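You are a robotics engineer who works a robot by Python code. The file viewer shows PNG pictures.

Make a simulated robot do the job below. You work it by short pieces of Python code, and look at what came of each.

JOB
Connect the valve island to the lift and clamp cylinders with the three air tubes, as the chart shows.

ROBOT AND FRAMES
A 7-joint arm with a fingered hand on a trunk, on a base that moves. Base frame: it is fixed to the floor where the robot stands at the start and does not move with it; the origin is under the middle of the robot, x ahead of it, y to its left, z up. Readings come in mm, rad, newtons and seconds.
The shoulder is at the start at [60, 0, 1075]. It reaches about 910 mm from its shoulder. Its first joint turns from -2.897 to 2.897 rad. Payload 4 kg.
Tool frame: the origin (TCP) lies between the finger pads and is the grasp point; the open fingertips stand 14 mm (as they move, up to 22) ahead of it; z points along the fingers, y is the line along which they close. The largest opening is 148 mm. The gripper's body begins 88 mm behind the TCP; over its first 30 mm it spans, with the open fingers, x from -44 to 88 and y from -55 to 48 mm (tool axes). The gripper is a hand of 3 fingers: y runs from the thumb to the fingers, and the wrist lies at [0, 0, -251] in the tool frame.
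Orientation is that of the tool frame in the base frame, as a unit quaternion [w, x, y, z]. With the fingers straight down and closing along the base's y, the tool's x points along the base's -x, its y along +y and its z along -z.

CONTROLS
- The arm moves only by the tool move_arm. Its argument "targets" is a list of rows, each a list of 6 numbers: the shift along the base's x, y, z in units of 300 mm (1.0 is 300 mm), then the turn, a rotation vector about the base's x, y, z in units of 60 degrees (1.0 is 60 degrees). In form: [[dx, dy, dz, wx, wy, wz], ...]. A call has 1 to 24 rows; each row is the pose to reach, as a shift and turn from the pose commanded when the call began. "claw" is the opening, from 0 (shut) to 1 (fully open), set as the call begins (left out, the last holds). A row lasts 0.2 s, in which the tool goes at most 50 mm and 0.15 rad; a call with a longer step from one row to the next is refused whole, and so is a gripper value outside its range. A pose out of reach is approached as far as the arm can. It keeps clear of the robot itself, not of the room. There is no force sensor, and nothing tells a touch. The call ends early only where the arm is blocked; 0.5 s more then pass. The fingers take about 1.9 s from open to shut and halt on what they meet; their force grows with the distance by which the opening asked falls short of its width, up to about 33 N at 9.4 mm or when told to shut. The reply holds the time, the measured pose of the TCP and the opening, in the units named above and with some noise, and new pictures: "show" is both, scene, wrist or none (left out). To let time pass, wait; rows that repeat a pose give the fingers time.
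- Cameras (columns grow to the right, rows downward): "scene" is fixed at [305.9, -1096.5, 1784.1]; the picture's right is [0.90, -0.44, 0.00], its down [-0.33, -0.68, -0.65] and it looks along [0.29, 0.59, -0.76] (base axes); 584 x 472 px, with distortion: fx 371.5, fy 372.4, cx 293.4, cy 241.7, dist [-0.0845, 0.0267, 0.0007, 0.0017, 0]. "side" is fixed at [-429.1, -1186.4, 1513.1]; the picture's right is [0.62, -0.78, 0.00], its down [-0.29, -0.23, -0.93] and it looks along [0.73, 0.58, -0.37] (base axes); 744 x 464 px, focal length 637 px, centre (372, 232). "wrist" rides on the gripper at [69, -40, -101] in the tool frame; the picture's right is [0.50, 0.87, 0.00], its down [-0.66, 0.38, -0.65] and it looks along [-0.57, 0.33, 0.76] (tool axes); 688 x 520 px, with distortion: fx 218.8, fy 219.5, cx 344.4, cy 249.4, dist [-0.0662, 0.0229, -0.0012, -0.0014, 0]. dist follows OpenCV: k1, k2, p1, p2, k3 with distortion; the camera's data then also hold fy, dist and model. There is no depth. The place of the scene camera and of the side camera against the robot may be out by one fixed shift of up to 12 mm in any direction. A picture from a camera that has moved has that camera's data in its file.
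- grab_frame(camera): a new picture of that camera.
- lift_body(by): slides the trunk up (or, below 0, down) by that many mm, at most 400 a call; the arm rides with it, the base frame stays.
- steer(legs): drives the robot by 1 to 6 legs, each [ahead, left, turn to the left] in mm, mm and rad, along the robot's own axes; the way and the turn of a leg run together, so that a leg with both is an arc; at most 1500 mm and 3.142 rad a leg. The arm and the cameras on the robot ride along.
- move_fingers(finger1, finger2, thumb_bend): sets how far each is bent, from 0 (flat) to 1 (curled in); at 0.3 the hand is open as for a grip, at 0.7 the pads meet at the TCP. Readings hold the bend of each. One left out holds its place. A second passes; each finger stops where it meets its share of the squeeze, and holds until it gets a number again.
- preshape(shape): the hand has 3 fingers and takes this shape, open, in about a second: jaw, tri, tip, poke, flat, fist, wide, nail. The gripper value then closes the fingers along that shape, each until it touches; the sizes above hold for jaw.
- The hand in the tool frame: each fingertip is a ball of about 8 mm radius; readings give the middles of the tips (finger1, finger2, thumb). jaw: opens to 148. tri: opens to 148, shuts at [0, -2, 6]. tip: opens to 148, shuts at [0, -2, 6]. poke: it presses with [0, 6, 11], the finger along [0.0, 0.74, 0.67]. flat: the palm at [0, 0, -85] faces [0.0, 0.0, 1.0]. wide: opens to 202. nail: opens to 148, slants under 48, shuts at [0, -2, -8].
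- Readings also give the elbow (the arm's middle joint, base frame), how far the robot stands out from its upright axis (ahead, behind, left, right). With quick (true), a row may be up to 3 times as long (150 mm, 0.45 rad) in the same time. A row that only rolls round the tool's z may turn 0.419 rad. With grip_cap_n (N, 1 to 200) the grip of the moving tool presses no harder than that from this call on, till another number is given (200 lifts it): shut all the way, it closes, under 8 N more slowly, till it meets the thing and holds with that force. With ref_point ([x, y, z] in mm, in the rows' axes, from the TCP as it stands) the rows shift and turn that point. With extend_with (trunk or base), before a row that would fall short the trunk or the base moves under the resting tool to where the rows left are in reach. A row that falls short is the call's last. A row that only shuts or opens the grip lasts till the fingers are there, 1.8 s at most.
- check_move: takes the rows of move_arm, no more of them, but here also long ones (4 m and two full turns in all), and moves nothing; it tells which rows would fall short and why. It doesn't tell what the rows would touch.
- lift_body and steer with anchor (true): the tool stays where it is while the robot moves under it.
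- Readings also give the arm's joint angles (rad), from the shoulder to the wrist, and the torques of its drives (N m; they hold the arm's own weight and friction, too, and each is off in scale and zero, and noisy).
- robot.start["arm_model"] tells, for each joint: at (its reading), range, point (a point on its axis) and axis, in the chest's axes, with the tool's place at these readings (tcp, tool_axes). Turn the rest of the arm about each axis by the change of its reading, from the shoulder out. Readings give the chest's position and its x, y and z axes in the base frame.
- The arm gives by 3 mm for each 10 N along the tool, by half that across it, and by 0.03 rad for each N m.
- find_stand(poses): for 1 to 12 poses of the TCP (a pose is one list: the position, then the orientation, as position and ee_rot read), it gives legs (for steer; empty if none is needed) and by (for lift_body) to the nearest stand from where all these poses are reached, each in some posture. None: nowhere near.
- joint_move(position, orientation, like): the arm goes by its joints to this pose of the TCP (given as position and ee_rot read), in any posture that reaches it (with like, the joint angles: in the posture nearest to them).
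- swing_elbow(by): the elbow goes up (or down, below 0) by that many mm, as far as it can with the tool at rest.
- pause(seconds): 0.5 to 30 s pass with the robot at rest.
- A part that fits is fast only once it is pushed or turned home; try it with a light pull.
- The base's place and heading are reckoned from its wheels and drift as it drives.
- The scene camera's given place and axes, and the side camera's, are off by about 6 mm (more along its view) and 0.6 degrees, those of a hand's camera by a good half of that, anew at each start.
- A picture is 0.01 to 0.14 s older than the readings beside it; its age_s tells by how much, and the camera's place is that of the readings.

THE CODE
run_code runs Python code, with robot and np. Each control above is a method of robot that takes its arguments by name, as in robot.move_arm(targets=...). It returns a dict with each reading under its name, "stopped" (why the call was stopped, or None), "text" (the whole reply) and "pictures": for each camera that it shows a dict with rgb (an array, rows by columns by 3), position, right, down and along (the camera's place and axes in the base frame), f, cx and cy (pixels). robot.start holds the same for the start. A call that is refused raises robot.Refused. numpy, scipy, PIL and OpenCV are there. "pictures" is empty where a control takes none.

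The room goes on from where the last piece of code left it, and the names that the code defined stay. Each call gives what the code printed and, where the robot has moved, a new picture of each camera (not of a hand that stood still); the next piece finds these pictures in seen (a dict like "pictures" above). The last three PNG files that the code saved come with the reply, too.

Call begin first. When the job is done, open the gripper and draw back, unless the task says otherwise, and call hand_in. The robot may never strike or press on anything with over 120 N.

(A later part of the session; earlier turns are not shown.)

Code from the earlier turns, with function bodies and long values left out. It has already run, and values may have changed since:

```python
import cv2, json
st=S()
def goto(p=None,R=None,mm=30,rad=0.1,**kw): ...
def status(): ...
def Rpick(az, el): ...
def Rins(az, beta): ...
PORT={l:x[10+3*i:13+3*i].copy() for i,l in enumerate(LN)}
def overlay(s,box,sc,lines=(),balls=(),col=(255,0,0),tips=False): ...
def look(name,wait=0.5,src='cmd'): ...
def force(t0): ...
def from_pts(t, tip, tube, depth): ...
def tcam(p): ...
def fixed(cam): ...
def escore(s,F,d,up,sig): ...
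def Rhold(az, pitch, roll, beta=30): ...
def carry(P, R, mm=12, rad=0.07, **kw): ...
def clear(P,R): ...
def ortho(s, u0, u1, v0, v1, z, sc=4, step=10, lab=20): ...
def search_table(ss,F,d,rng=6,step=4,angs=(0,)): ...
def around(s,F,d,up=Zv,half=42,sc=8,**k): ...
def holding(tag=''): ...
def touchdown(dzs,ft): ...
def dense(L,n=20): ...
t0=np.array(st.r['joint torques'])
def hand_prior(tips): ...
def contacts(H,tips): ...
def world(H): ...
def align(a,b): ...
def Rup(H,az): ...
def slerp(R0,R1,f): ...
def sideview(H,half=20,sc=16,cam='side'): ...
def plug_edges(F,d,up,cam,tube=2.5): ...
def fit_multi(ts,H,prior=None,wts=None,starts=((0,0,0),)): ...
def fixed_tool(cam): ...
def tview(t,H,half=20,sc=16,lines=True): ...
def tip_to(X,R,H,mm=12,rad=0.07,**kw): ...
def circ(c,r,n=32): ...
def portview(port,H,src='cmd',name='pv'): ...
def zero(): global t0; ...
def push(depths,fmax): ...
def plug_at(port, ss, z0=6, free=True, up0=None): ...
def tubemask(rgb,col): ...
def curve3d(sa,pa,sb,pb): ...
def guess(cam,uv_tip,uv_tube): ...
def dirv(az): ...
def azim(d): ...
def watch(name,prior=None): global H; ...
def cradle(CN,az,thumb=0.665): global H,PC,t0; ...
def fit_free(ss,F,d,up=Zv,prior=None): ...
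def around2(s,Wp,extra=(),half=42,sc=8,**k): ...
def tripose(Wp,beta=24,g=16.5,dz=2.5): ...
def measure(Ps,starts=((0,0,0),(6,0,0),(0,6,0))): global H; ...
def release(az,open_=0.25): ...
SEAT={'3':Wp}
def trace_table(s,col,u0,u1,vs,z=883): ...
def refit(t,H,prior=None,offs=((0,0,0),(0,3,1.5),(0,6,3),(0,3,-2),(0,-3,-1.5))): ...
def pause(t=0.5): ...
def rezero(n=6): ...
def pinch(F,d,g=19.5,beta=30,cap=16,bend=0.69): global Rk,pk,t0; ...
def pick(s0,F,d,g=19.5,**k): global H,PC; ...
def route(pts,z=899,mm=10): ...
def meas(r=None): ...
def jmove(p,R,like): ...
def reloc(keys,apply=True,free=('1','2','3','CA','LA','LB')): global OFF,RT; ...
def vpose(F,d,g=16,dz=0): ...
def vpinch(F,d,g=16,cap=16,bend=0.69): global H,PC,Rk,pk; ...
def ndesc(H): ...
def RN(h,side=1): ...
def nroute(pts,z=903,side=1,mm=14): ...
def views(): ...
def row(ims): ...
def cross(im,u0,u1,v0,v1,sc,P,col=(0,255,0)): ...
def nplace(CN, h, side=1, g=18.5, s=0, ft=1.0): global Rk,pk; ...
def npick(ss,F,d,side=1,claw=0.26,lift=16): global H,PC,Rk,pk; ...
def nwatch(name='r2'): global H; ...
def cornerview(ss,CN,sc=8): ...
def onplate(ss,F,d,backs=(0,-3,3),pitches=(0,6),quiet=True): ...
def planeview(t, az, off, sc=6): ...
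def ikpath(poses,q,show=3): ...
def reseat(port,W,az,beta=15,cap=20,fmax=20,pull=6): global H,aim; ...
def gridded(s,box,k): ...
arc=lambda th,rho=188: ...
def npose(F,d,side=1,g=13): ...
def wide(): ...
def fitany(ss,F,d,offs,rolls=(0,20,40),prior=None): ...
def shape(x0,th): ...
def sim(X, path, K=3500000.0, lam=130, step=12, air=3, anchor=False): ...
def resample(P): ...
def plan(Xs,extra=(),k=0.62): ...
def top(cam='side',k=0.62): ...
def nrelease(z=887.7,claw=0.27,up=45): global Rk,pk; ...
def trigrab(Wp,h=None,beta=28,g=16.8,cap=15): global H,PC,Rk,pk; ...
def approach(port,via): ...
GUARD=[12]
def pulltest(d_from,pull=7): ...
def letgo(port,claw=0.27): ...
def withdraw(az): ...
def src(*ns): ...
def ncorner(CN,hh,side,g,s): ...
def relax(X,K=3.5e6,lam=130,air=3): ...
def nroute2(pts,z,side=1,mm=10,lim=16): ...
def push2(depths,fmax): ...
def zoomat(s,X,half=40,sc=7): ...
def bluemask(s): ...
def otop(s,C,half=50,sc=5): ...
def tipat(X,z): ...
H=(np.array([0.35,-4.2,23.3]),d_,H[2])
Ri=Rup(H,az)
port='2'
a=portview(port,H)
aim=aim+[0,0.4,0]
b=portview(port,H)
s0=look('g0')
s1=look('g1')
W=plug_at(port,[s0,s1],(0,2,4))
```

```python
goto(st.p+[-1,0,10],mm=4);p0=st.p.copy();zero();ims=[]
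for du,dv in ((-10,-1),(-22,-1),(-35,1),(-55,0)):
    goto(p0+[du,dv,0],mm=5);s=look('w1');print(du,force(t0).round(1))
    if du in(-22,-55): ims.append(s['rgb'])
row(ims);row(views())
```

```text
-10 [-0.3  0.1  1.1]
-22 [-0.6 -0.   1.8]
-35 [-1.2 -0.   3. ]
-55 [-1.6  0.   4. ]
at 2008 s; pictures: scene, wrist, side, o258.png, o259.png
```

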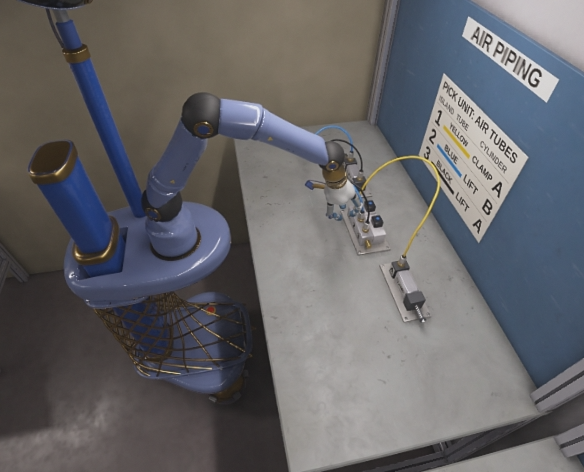

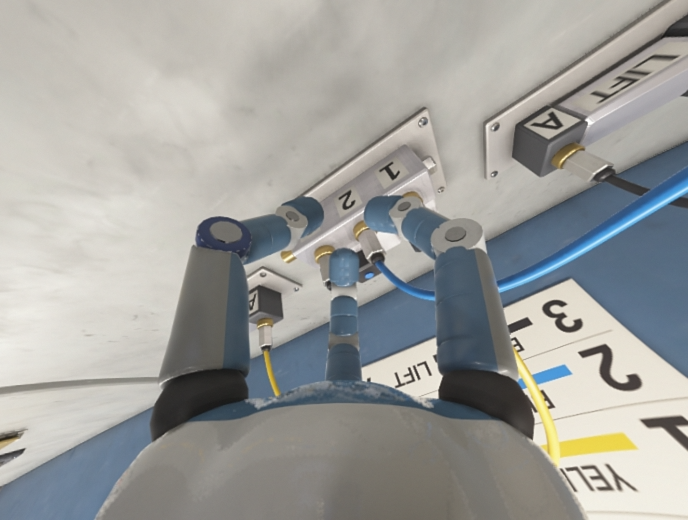

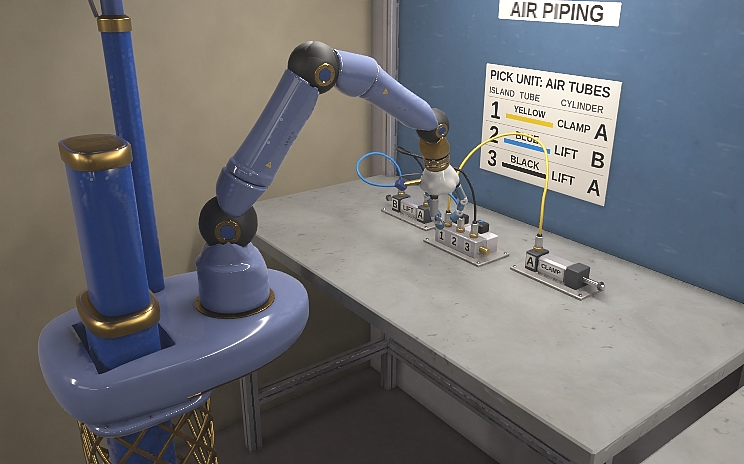

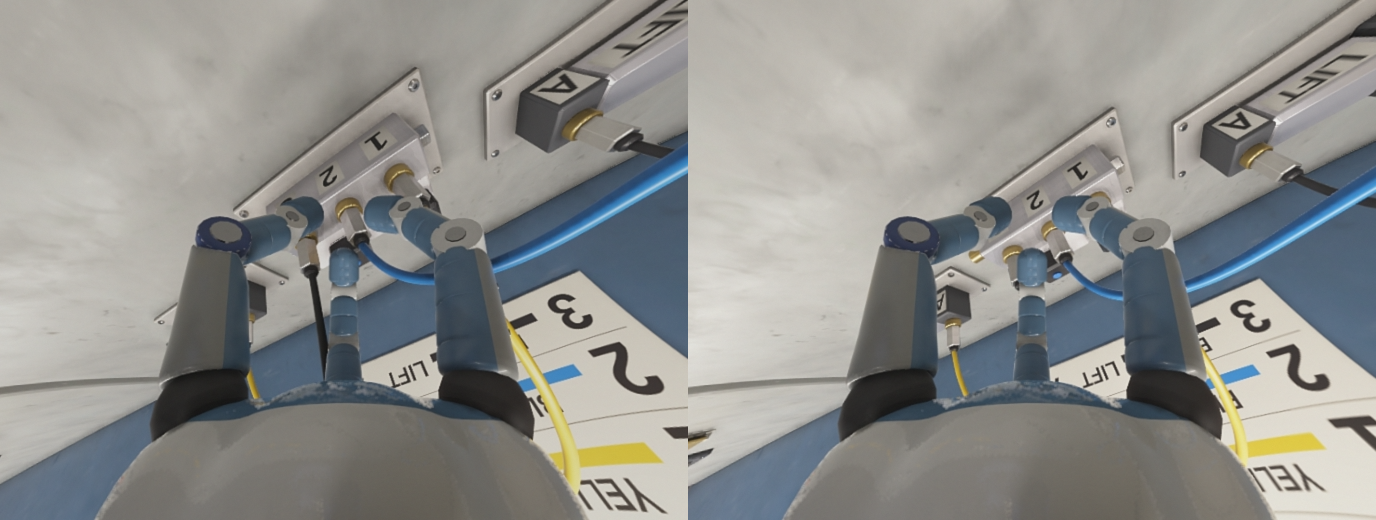

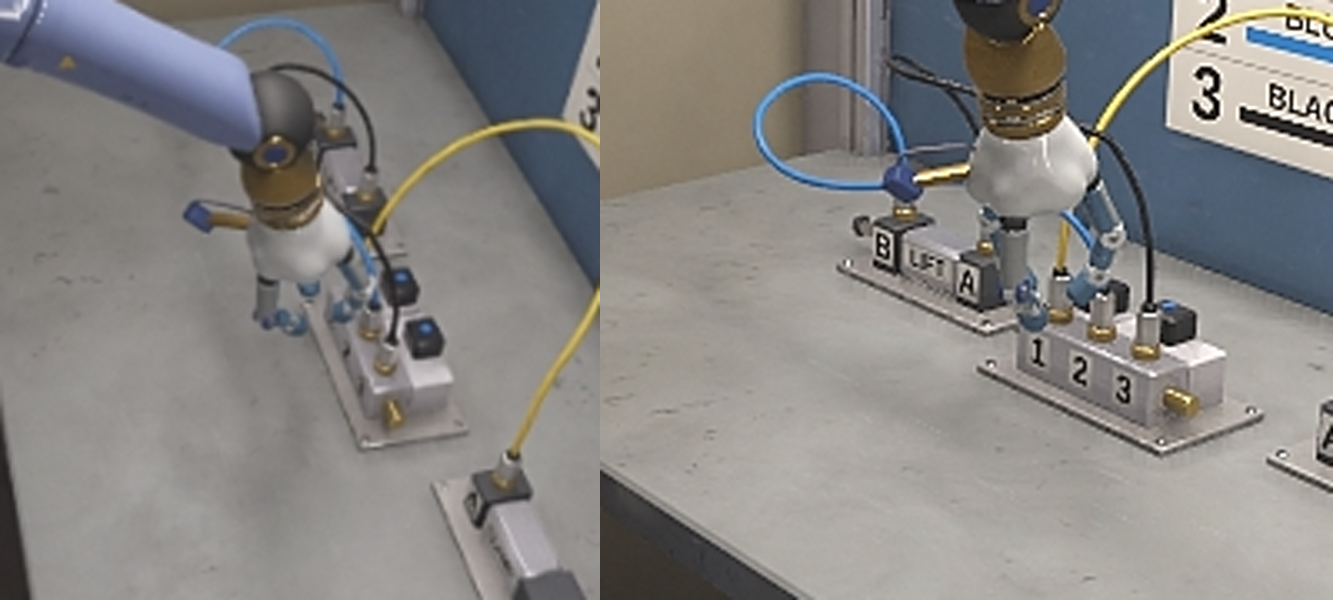

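```python
goto(st.p+[-50,-25,0],mm=10);goto(np.array([740,-330,1010.]),mm=18);pause(2)
row(views());row(wide())
```

```text
at 2014 s; pictures: scene, wrist, side, o260.png, o261.png
```

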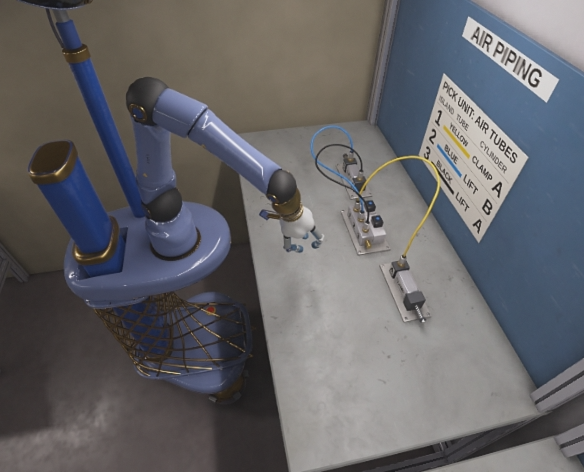

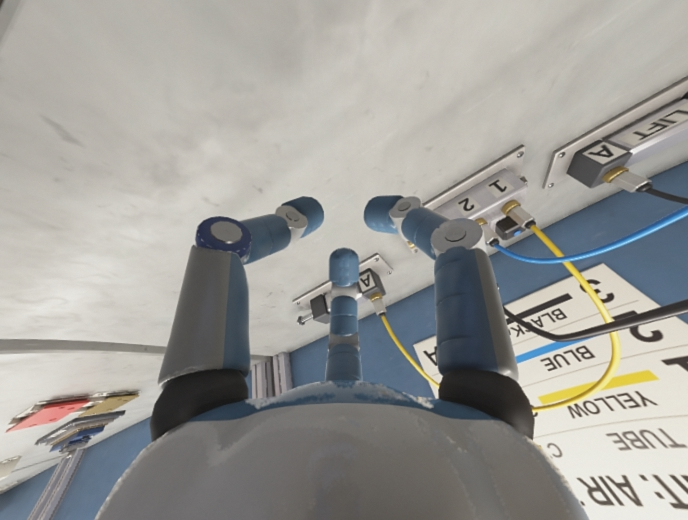

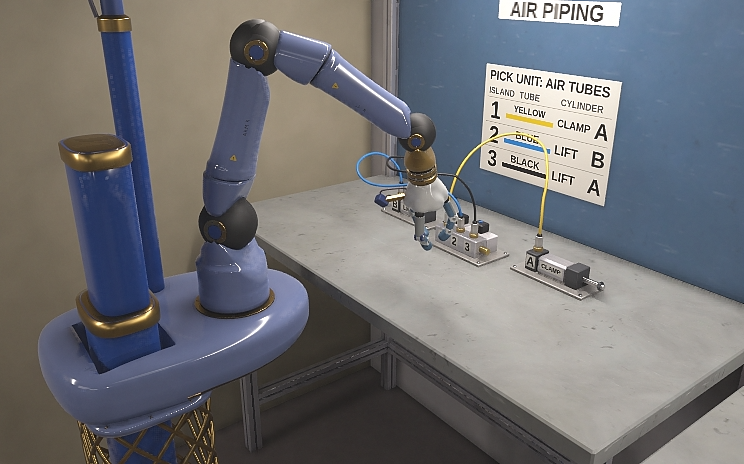

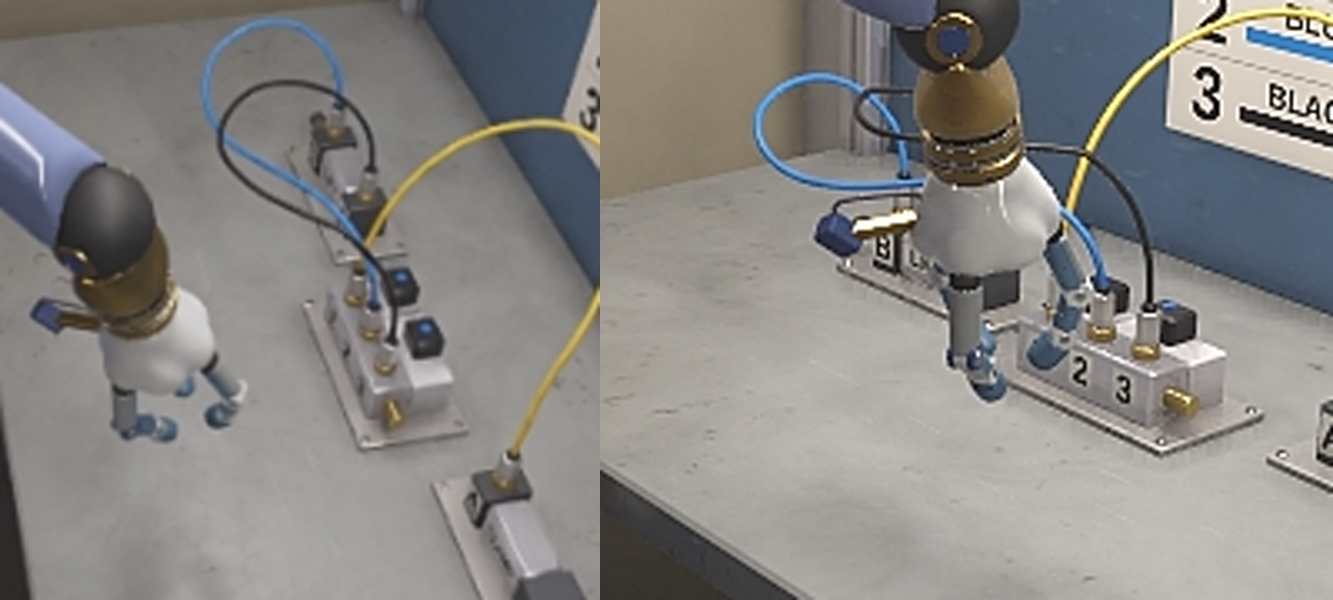

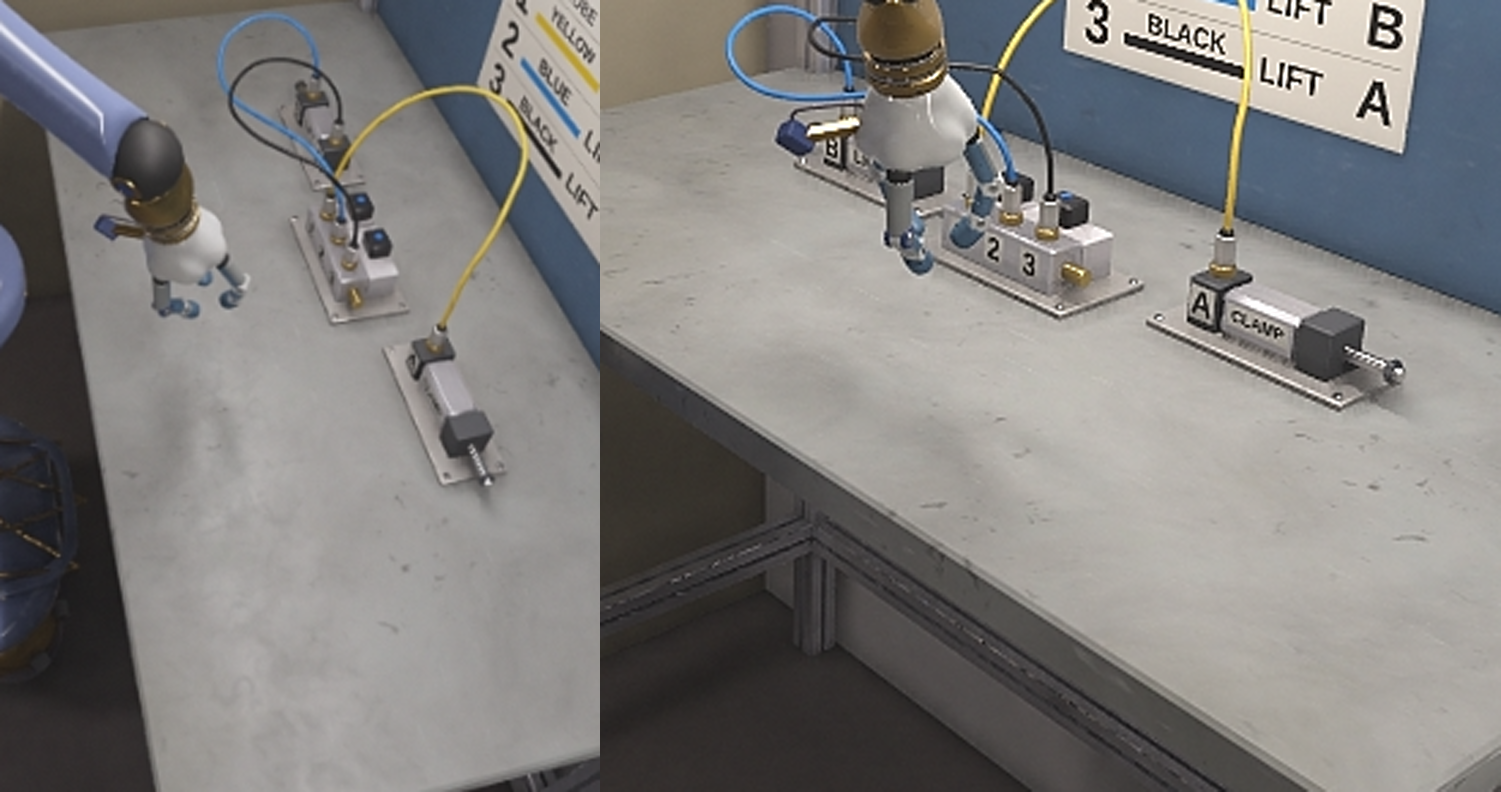

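```python
goto(np.array([750,-260,980.]),Rins(-70,0),mm=20,rad=0.12)
goto(np.array([800,-200,950.]),Rpick(-48,55),mm=20,rad=0.11)
goto(np.array([860,-165,925.]),Rpick(-38,28),mm=15,rad=0.1);s1=look('f1')
goto(np.array([875,-205,920.]),mm=12);s2=look('f2')
ims=[]
for p_ in ('1','2','3'):
    W=plug_at(p_,[s1,s2],(0,3));ims.append(around(s2 if p_!='1' else s1,*W,half=35,sc=8))
row(ims);row([cv2.rotate(cv2.resize(s_['rgb'][0:260,150:430],None,fx=3.3,fy=3.3,interpolation=cv2.INTER_CUBIC),cv2.ROTATE_90_CLOCKWISE) for s_ in (s1,s2)])
```

```text
port 1 score 5.4 gap -4.7 tilt deg [ 0.2 -0. ] off [ 0.  -0.2] roll 4.0
port 2 score 8.1 gap -2.5 tilt deg [-5.8  2.6] off [-0.1 -0.4] roll 29.0
port 3 score 8.1 gap -2.1 tilt deg [-1.7  2.5] off [-0.1 -0.5] roll 0.0
at 2023 s; pictures: scene, wrist, side, o262.png, o263.png
```

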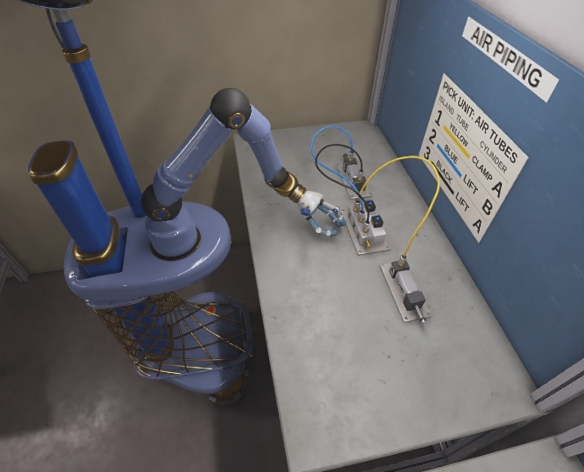

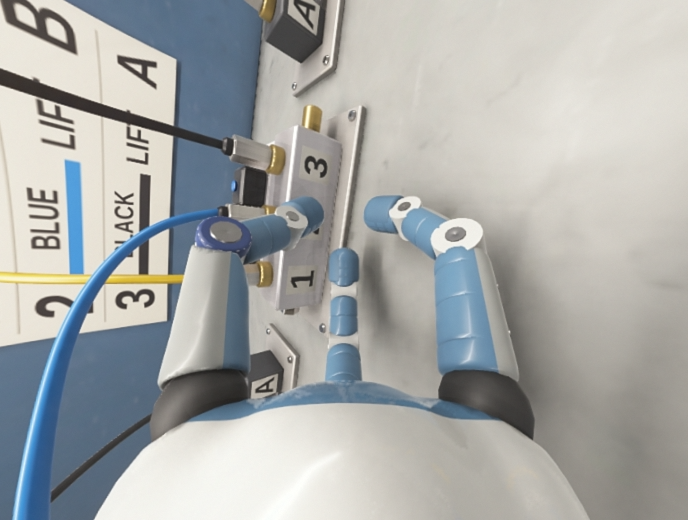

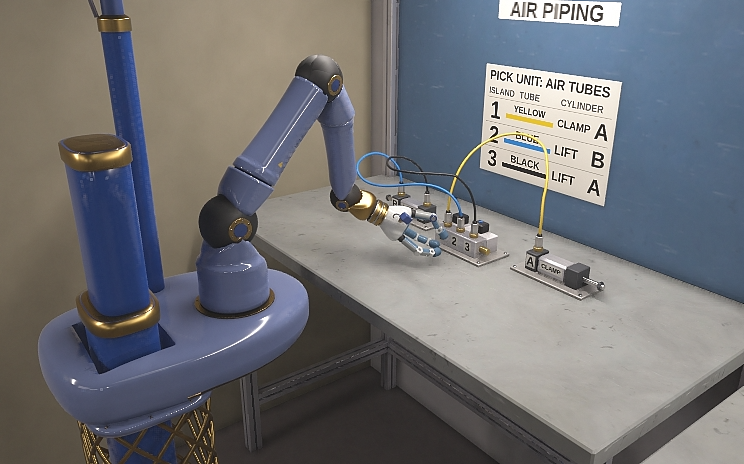

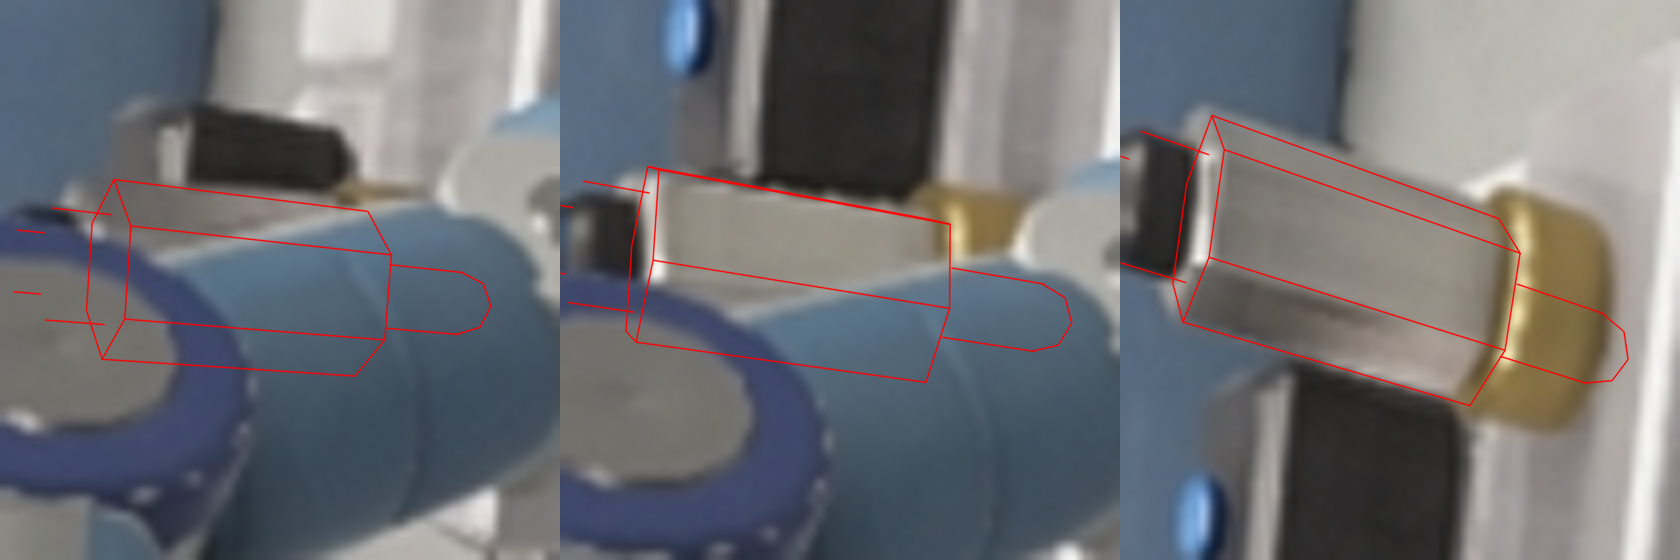

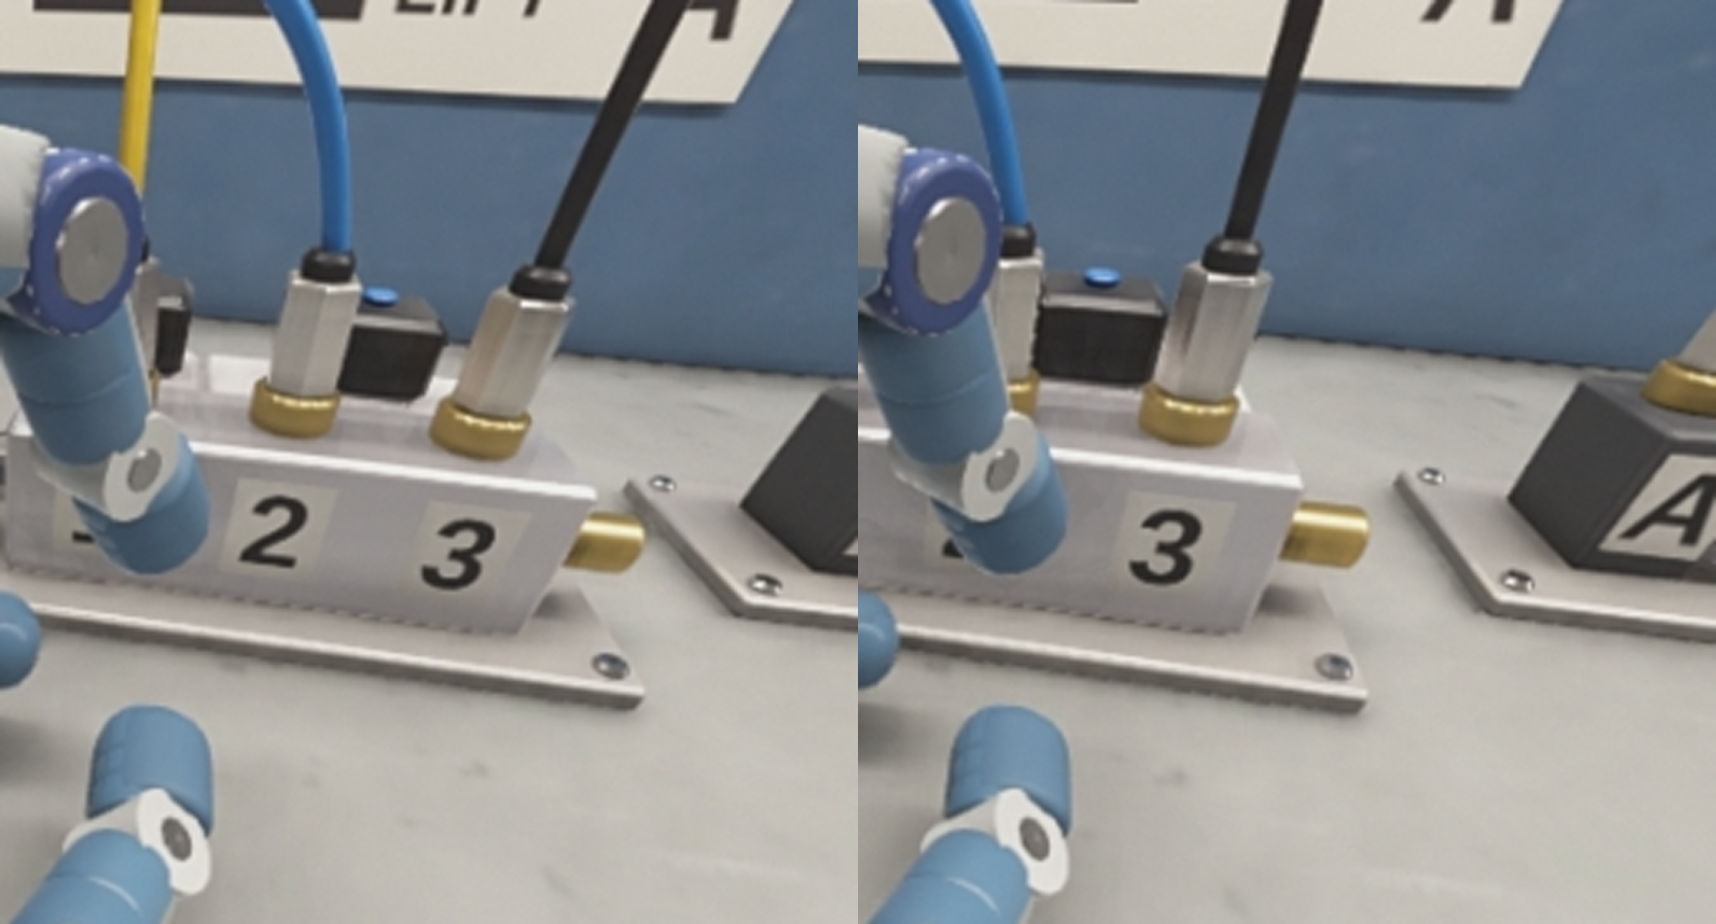

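```python
status()
goto(np.array([800,-240,945.]),Rpick(-48,50),mm=15,rad=0.1)
status()
row(views())
```

```text
t 2023.0 p [ 873.7 -203.8  921.1] err [-1.3  1.2  1.1] rot err deg [ 0.38 -0.41  0.22] 
 q [-0.012, 0.621, 0.297, 2.234, -2.068, 1.056, -0.391] elbow [ 586. -148. 1331.] 
 open 29.0 [0.62, 0.62, 0.62] [[18.4, 10.6, 5.2], [-19.1, 11.5, 5.3], [-0.3, -22.2, 5.6]]
t 2024.6 p [ 799.6 -237.2  946.8] err [-0.4  2.8  1.8] rot err deg [ 0.28 -0.45  0.14] 
 q [0.168, 0.3, 0.333, 2.29, -1.447, 0.653, -0.925] elbow [ 496. -171. 1391.] 
 open 29.0 [0.62, 0.62, 0.62] [[18.4, 10.6, 5.2], [-19.1, 11.5, 5.3], [-0.3, -22.2, 5.6]]
at 2025 s; pictures: scene, wrist, side, o264.png
```

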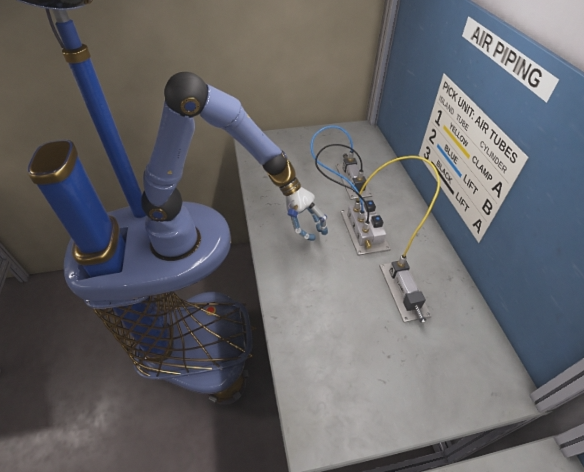

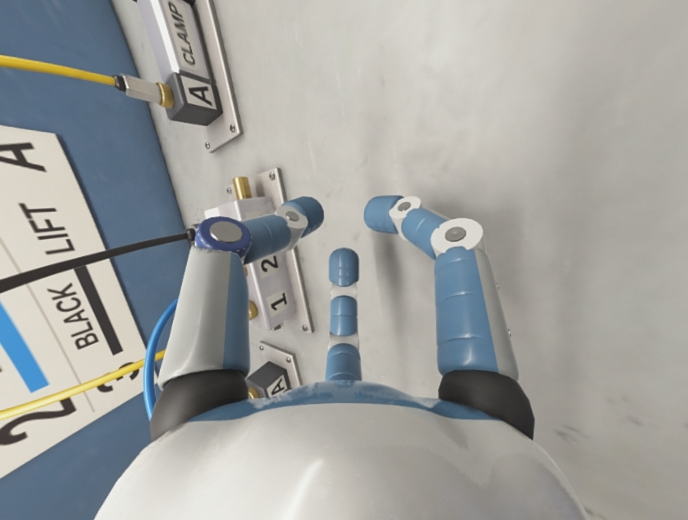

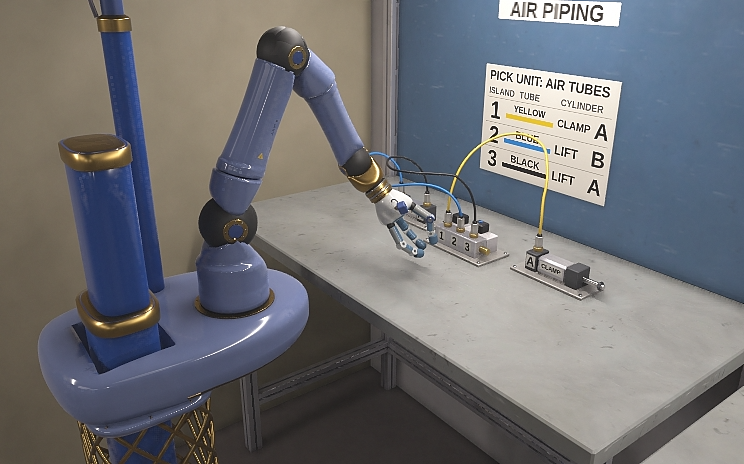

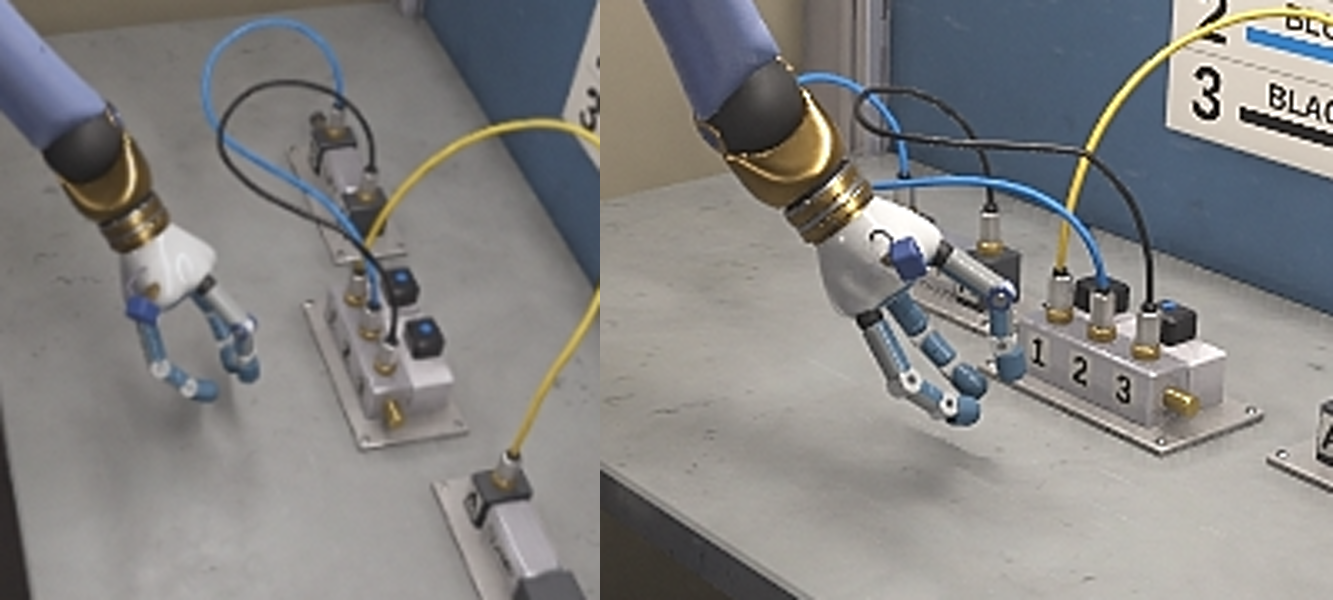

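```python
goto(np.array([740,-330,1000.]),Rins(-70,0),mm=20,rad=0.12)
status()
goto(np.array([700,-380,1080.]),mm=25)
goto(claw=1.0)
pause(3)
status()
row(views()); row(wide())
```

```text
t 2026.4 p [ 738.2 -326.8 1001.3] err [-1.8  3.2  1.3] rot err deg [ 0.03 -0.11  0.12] 
 q [0.771, 0.283, 0.429, 1.873, -0.136, 1.012, -2.215] elbow [ 464. -237. 1392.] 
 open 29.0 [0.62, 0.62, 0.62] [[18.4, 10.6, 5.2], [-19.1, 11.5, 5.3], [-0.3, -22.2, 5.6]]
t 2032.6 p [ 698.7 -378.4 1081.4] err [-1.3  1.6  1.4] rot err deg [ 0.03 -0.11  0.24] 
 q [0.901, 0.157, 0.382, 1.763, -0.063, 1.229, -2.429] elbow [ 428. -222. 1402.] 
 open 147.4 [0.3, 0.3, 0.3] [[70.9, 41.4, 5.9], [-70.9, 41.2, 5.9], [0.0, -81.9, 5.9]]
at 2033 s; pictures: scene, wrist, side, o265.png, o266.png
```

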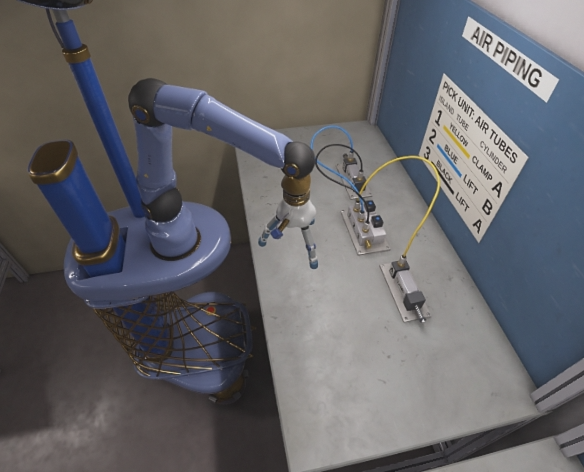

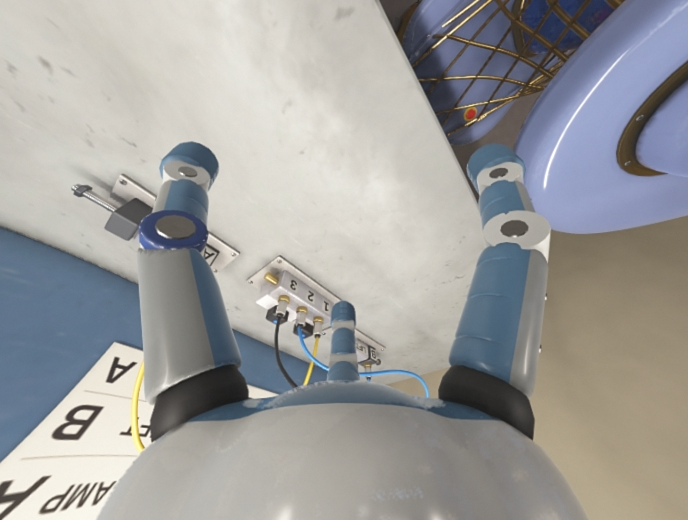

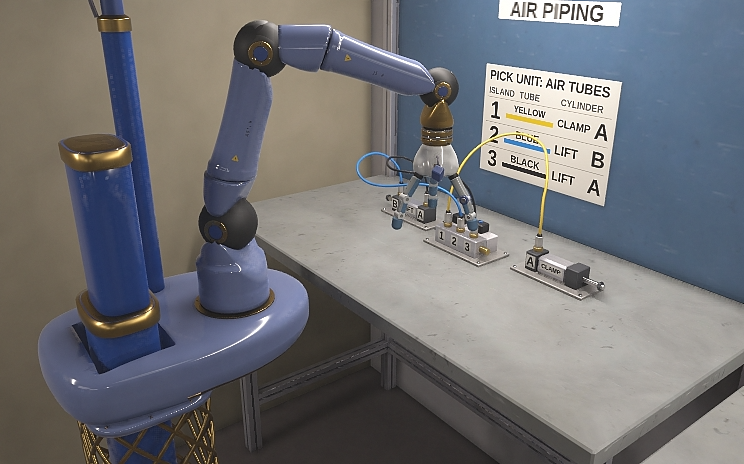

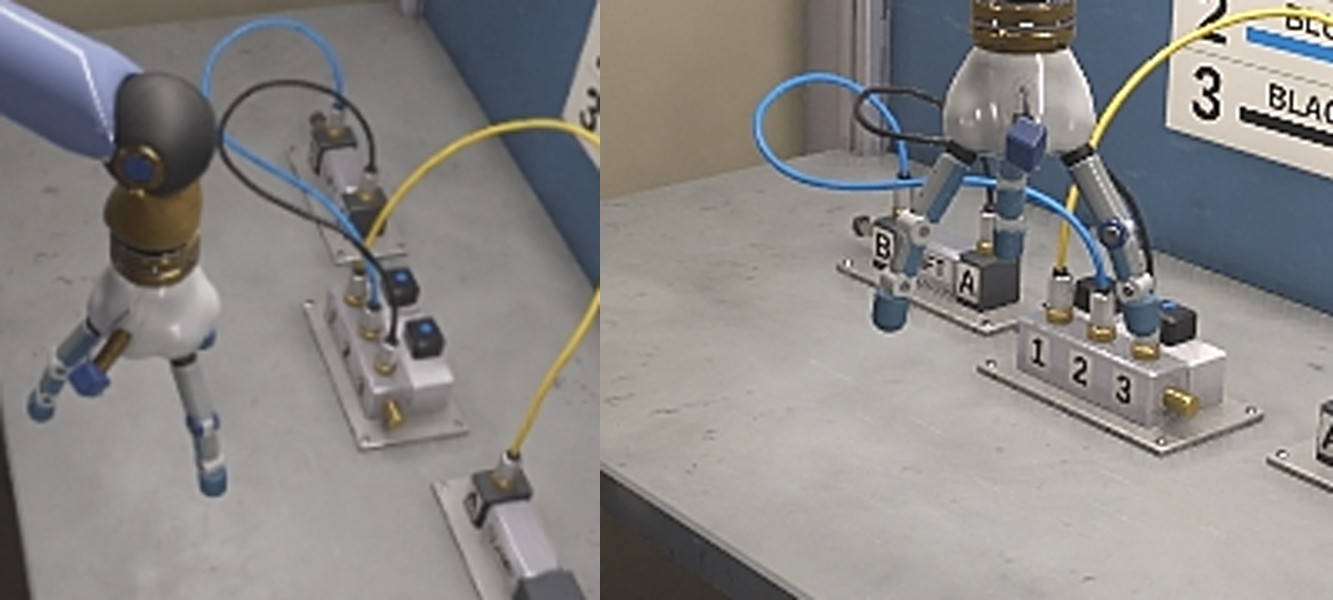

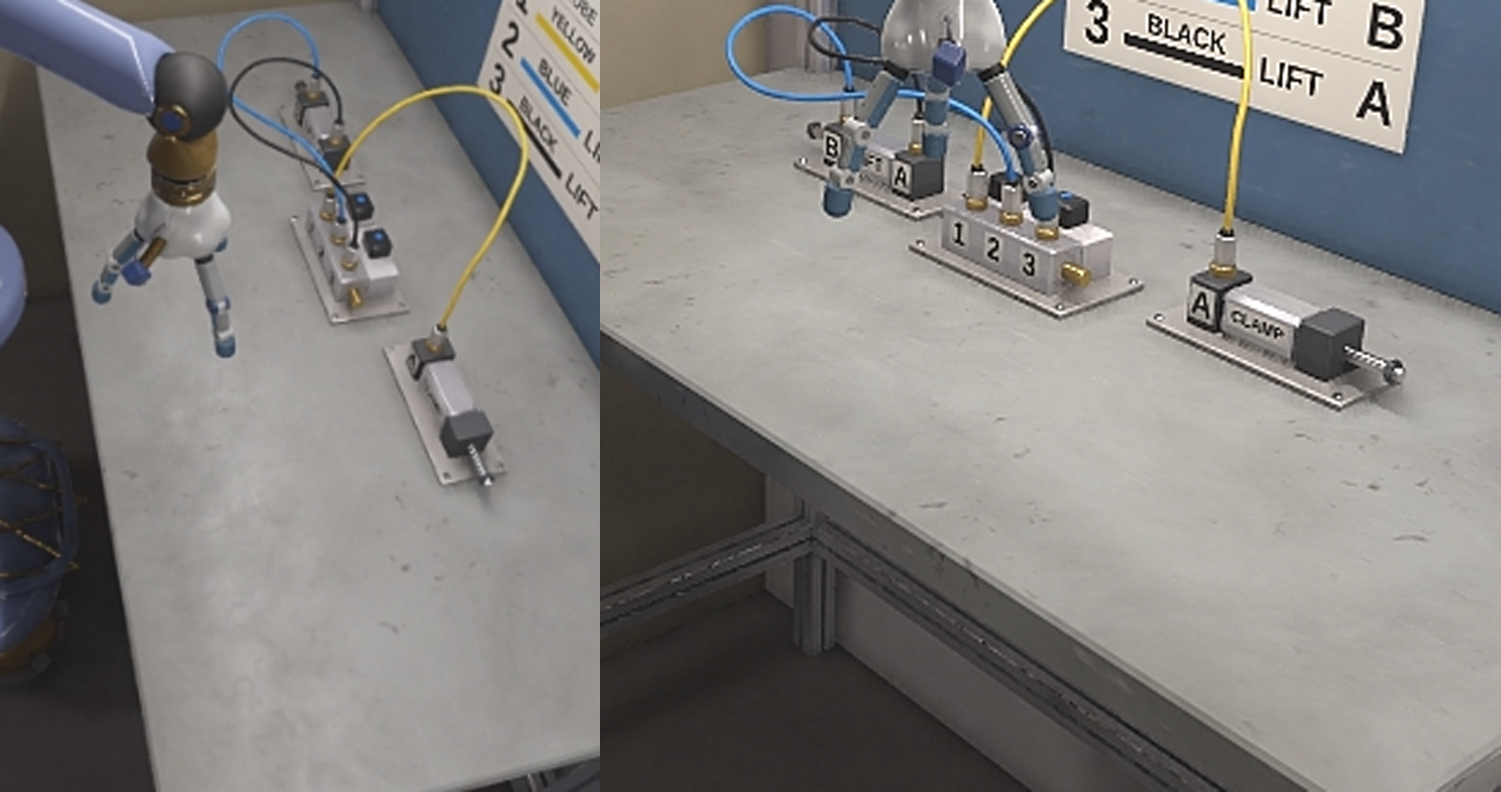

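```python
goto(np.array([660,-400,1260.]),mm=25)
pause(3)
status()
row(views()); row(wide())
```

```text
t 2037.7 p [ 657.9 -398.  1260.7] err [-2.1  2.   0.7] rot err deg [ 0.03 -0.11  0.24] 
 q [0.937, 0.115, 0.319, 1.251, -0.037, 1.778, -2.557] elbow [ 414. -216. 1408.] 
 open 147.4 [0.3, 0.3, 0.3] [[70.9, 41.4, 5.9], [-70.9, 41.2, 5.9], [0.0, -81.9, 5.9]]
at 2038 s; pictures: scene, wrist, side, o267.png, o268.png
```

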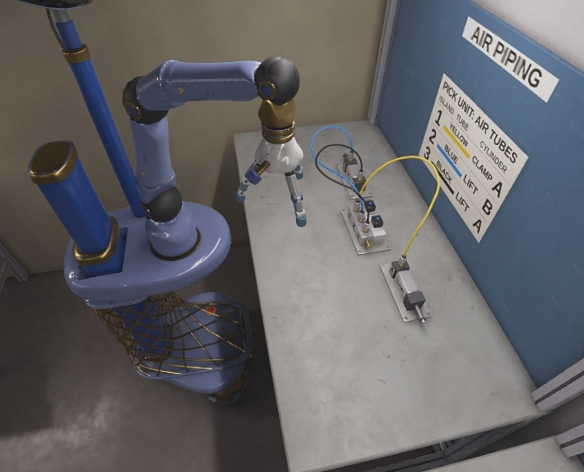

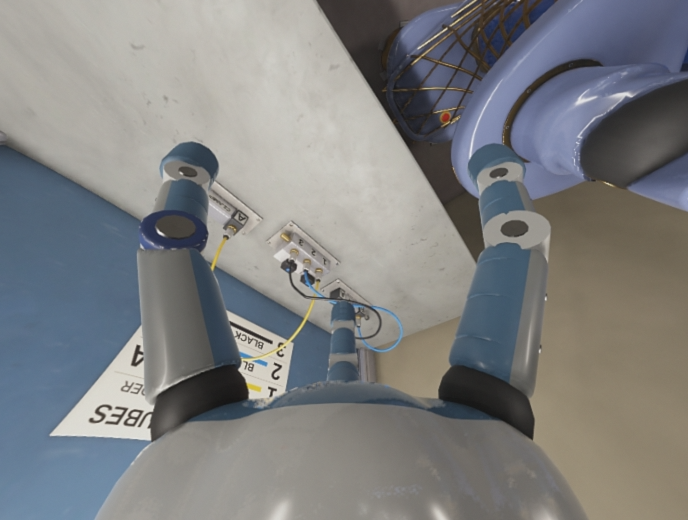

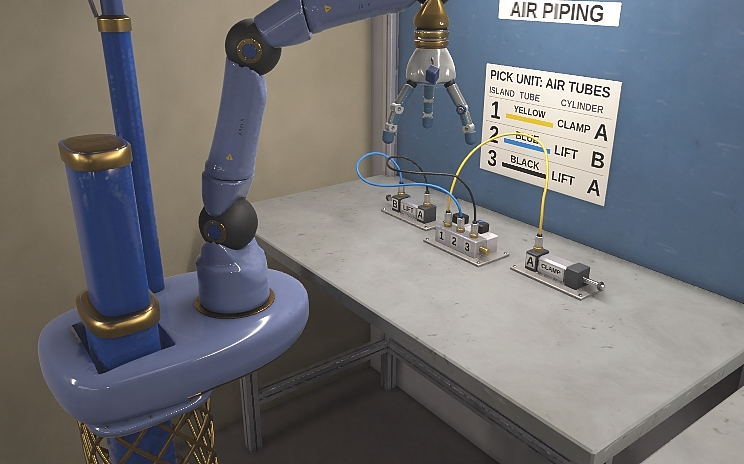

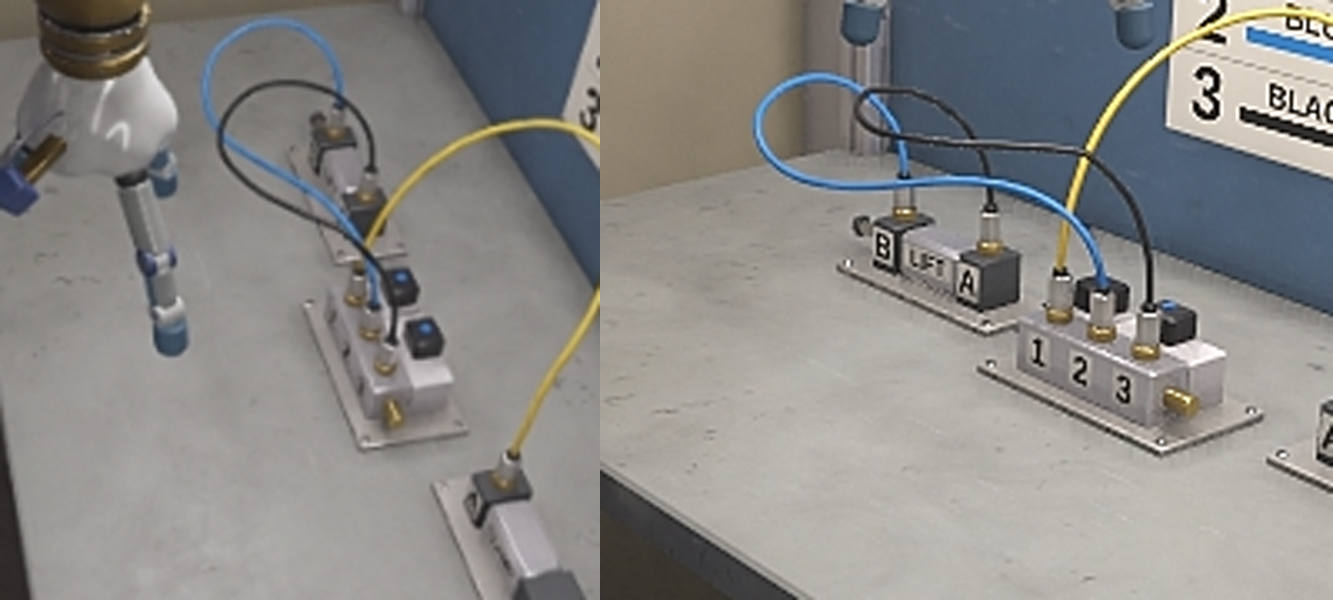

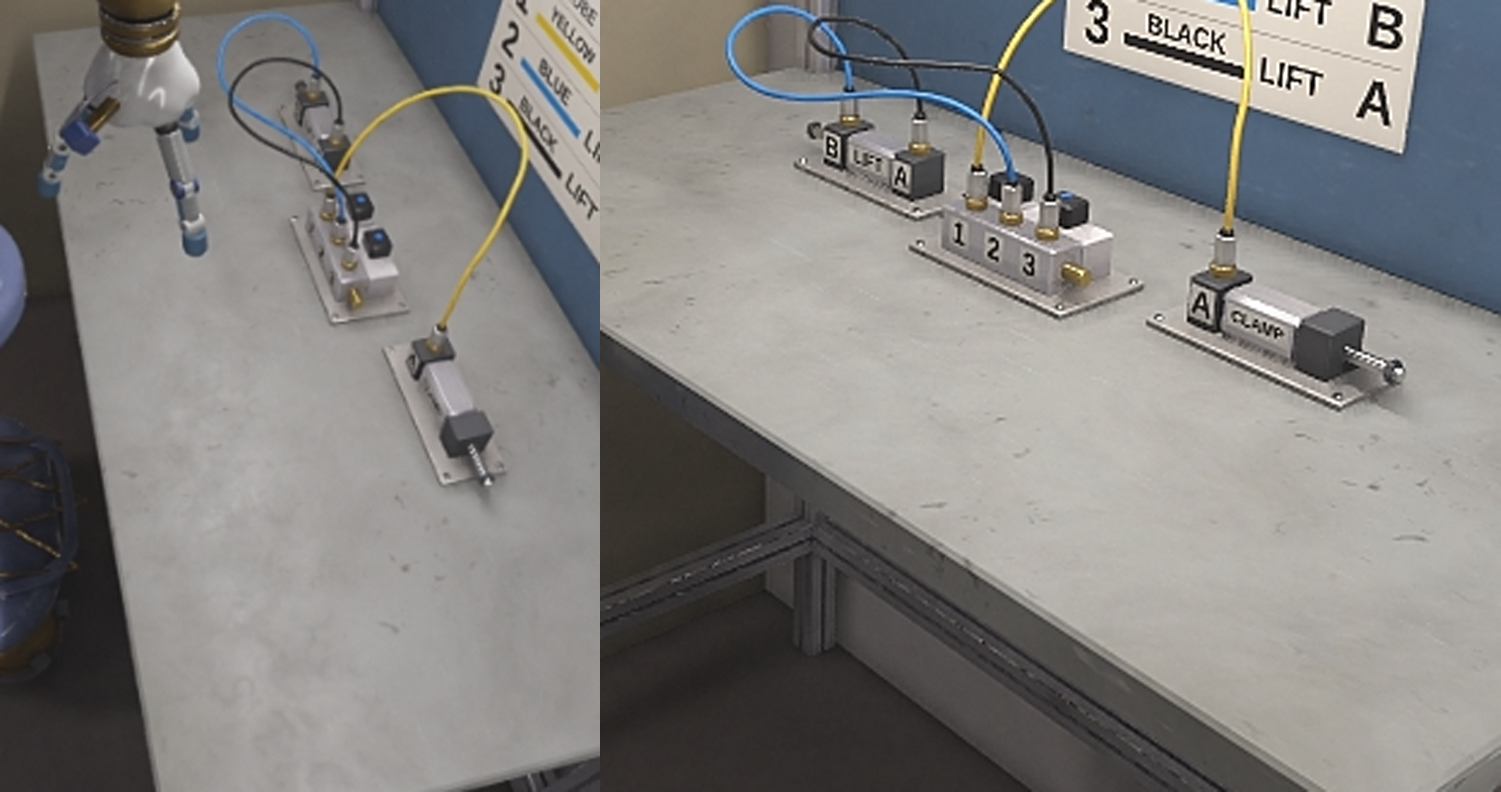

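Request:
hand_in()

```text
Handed in.
```

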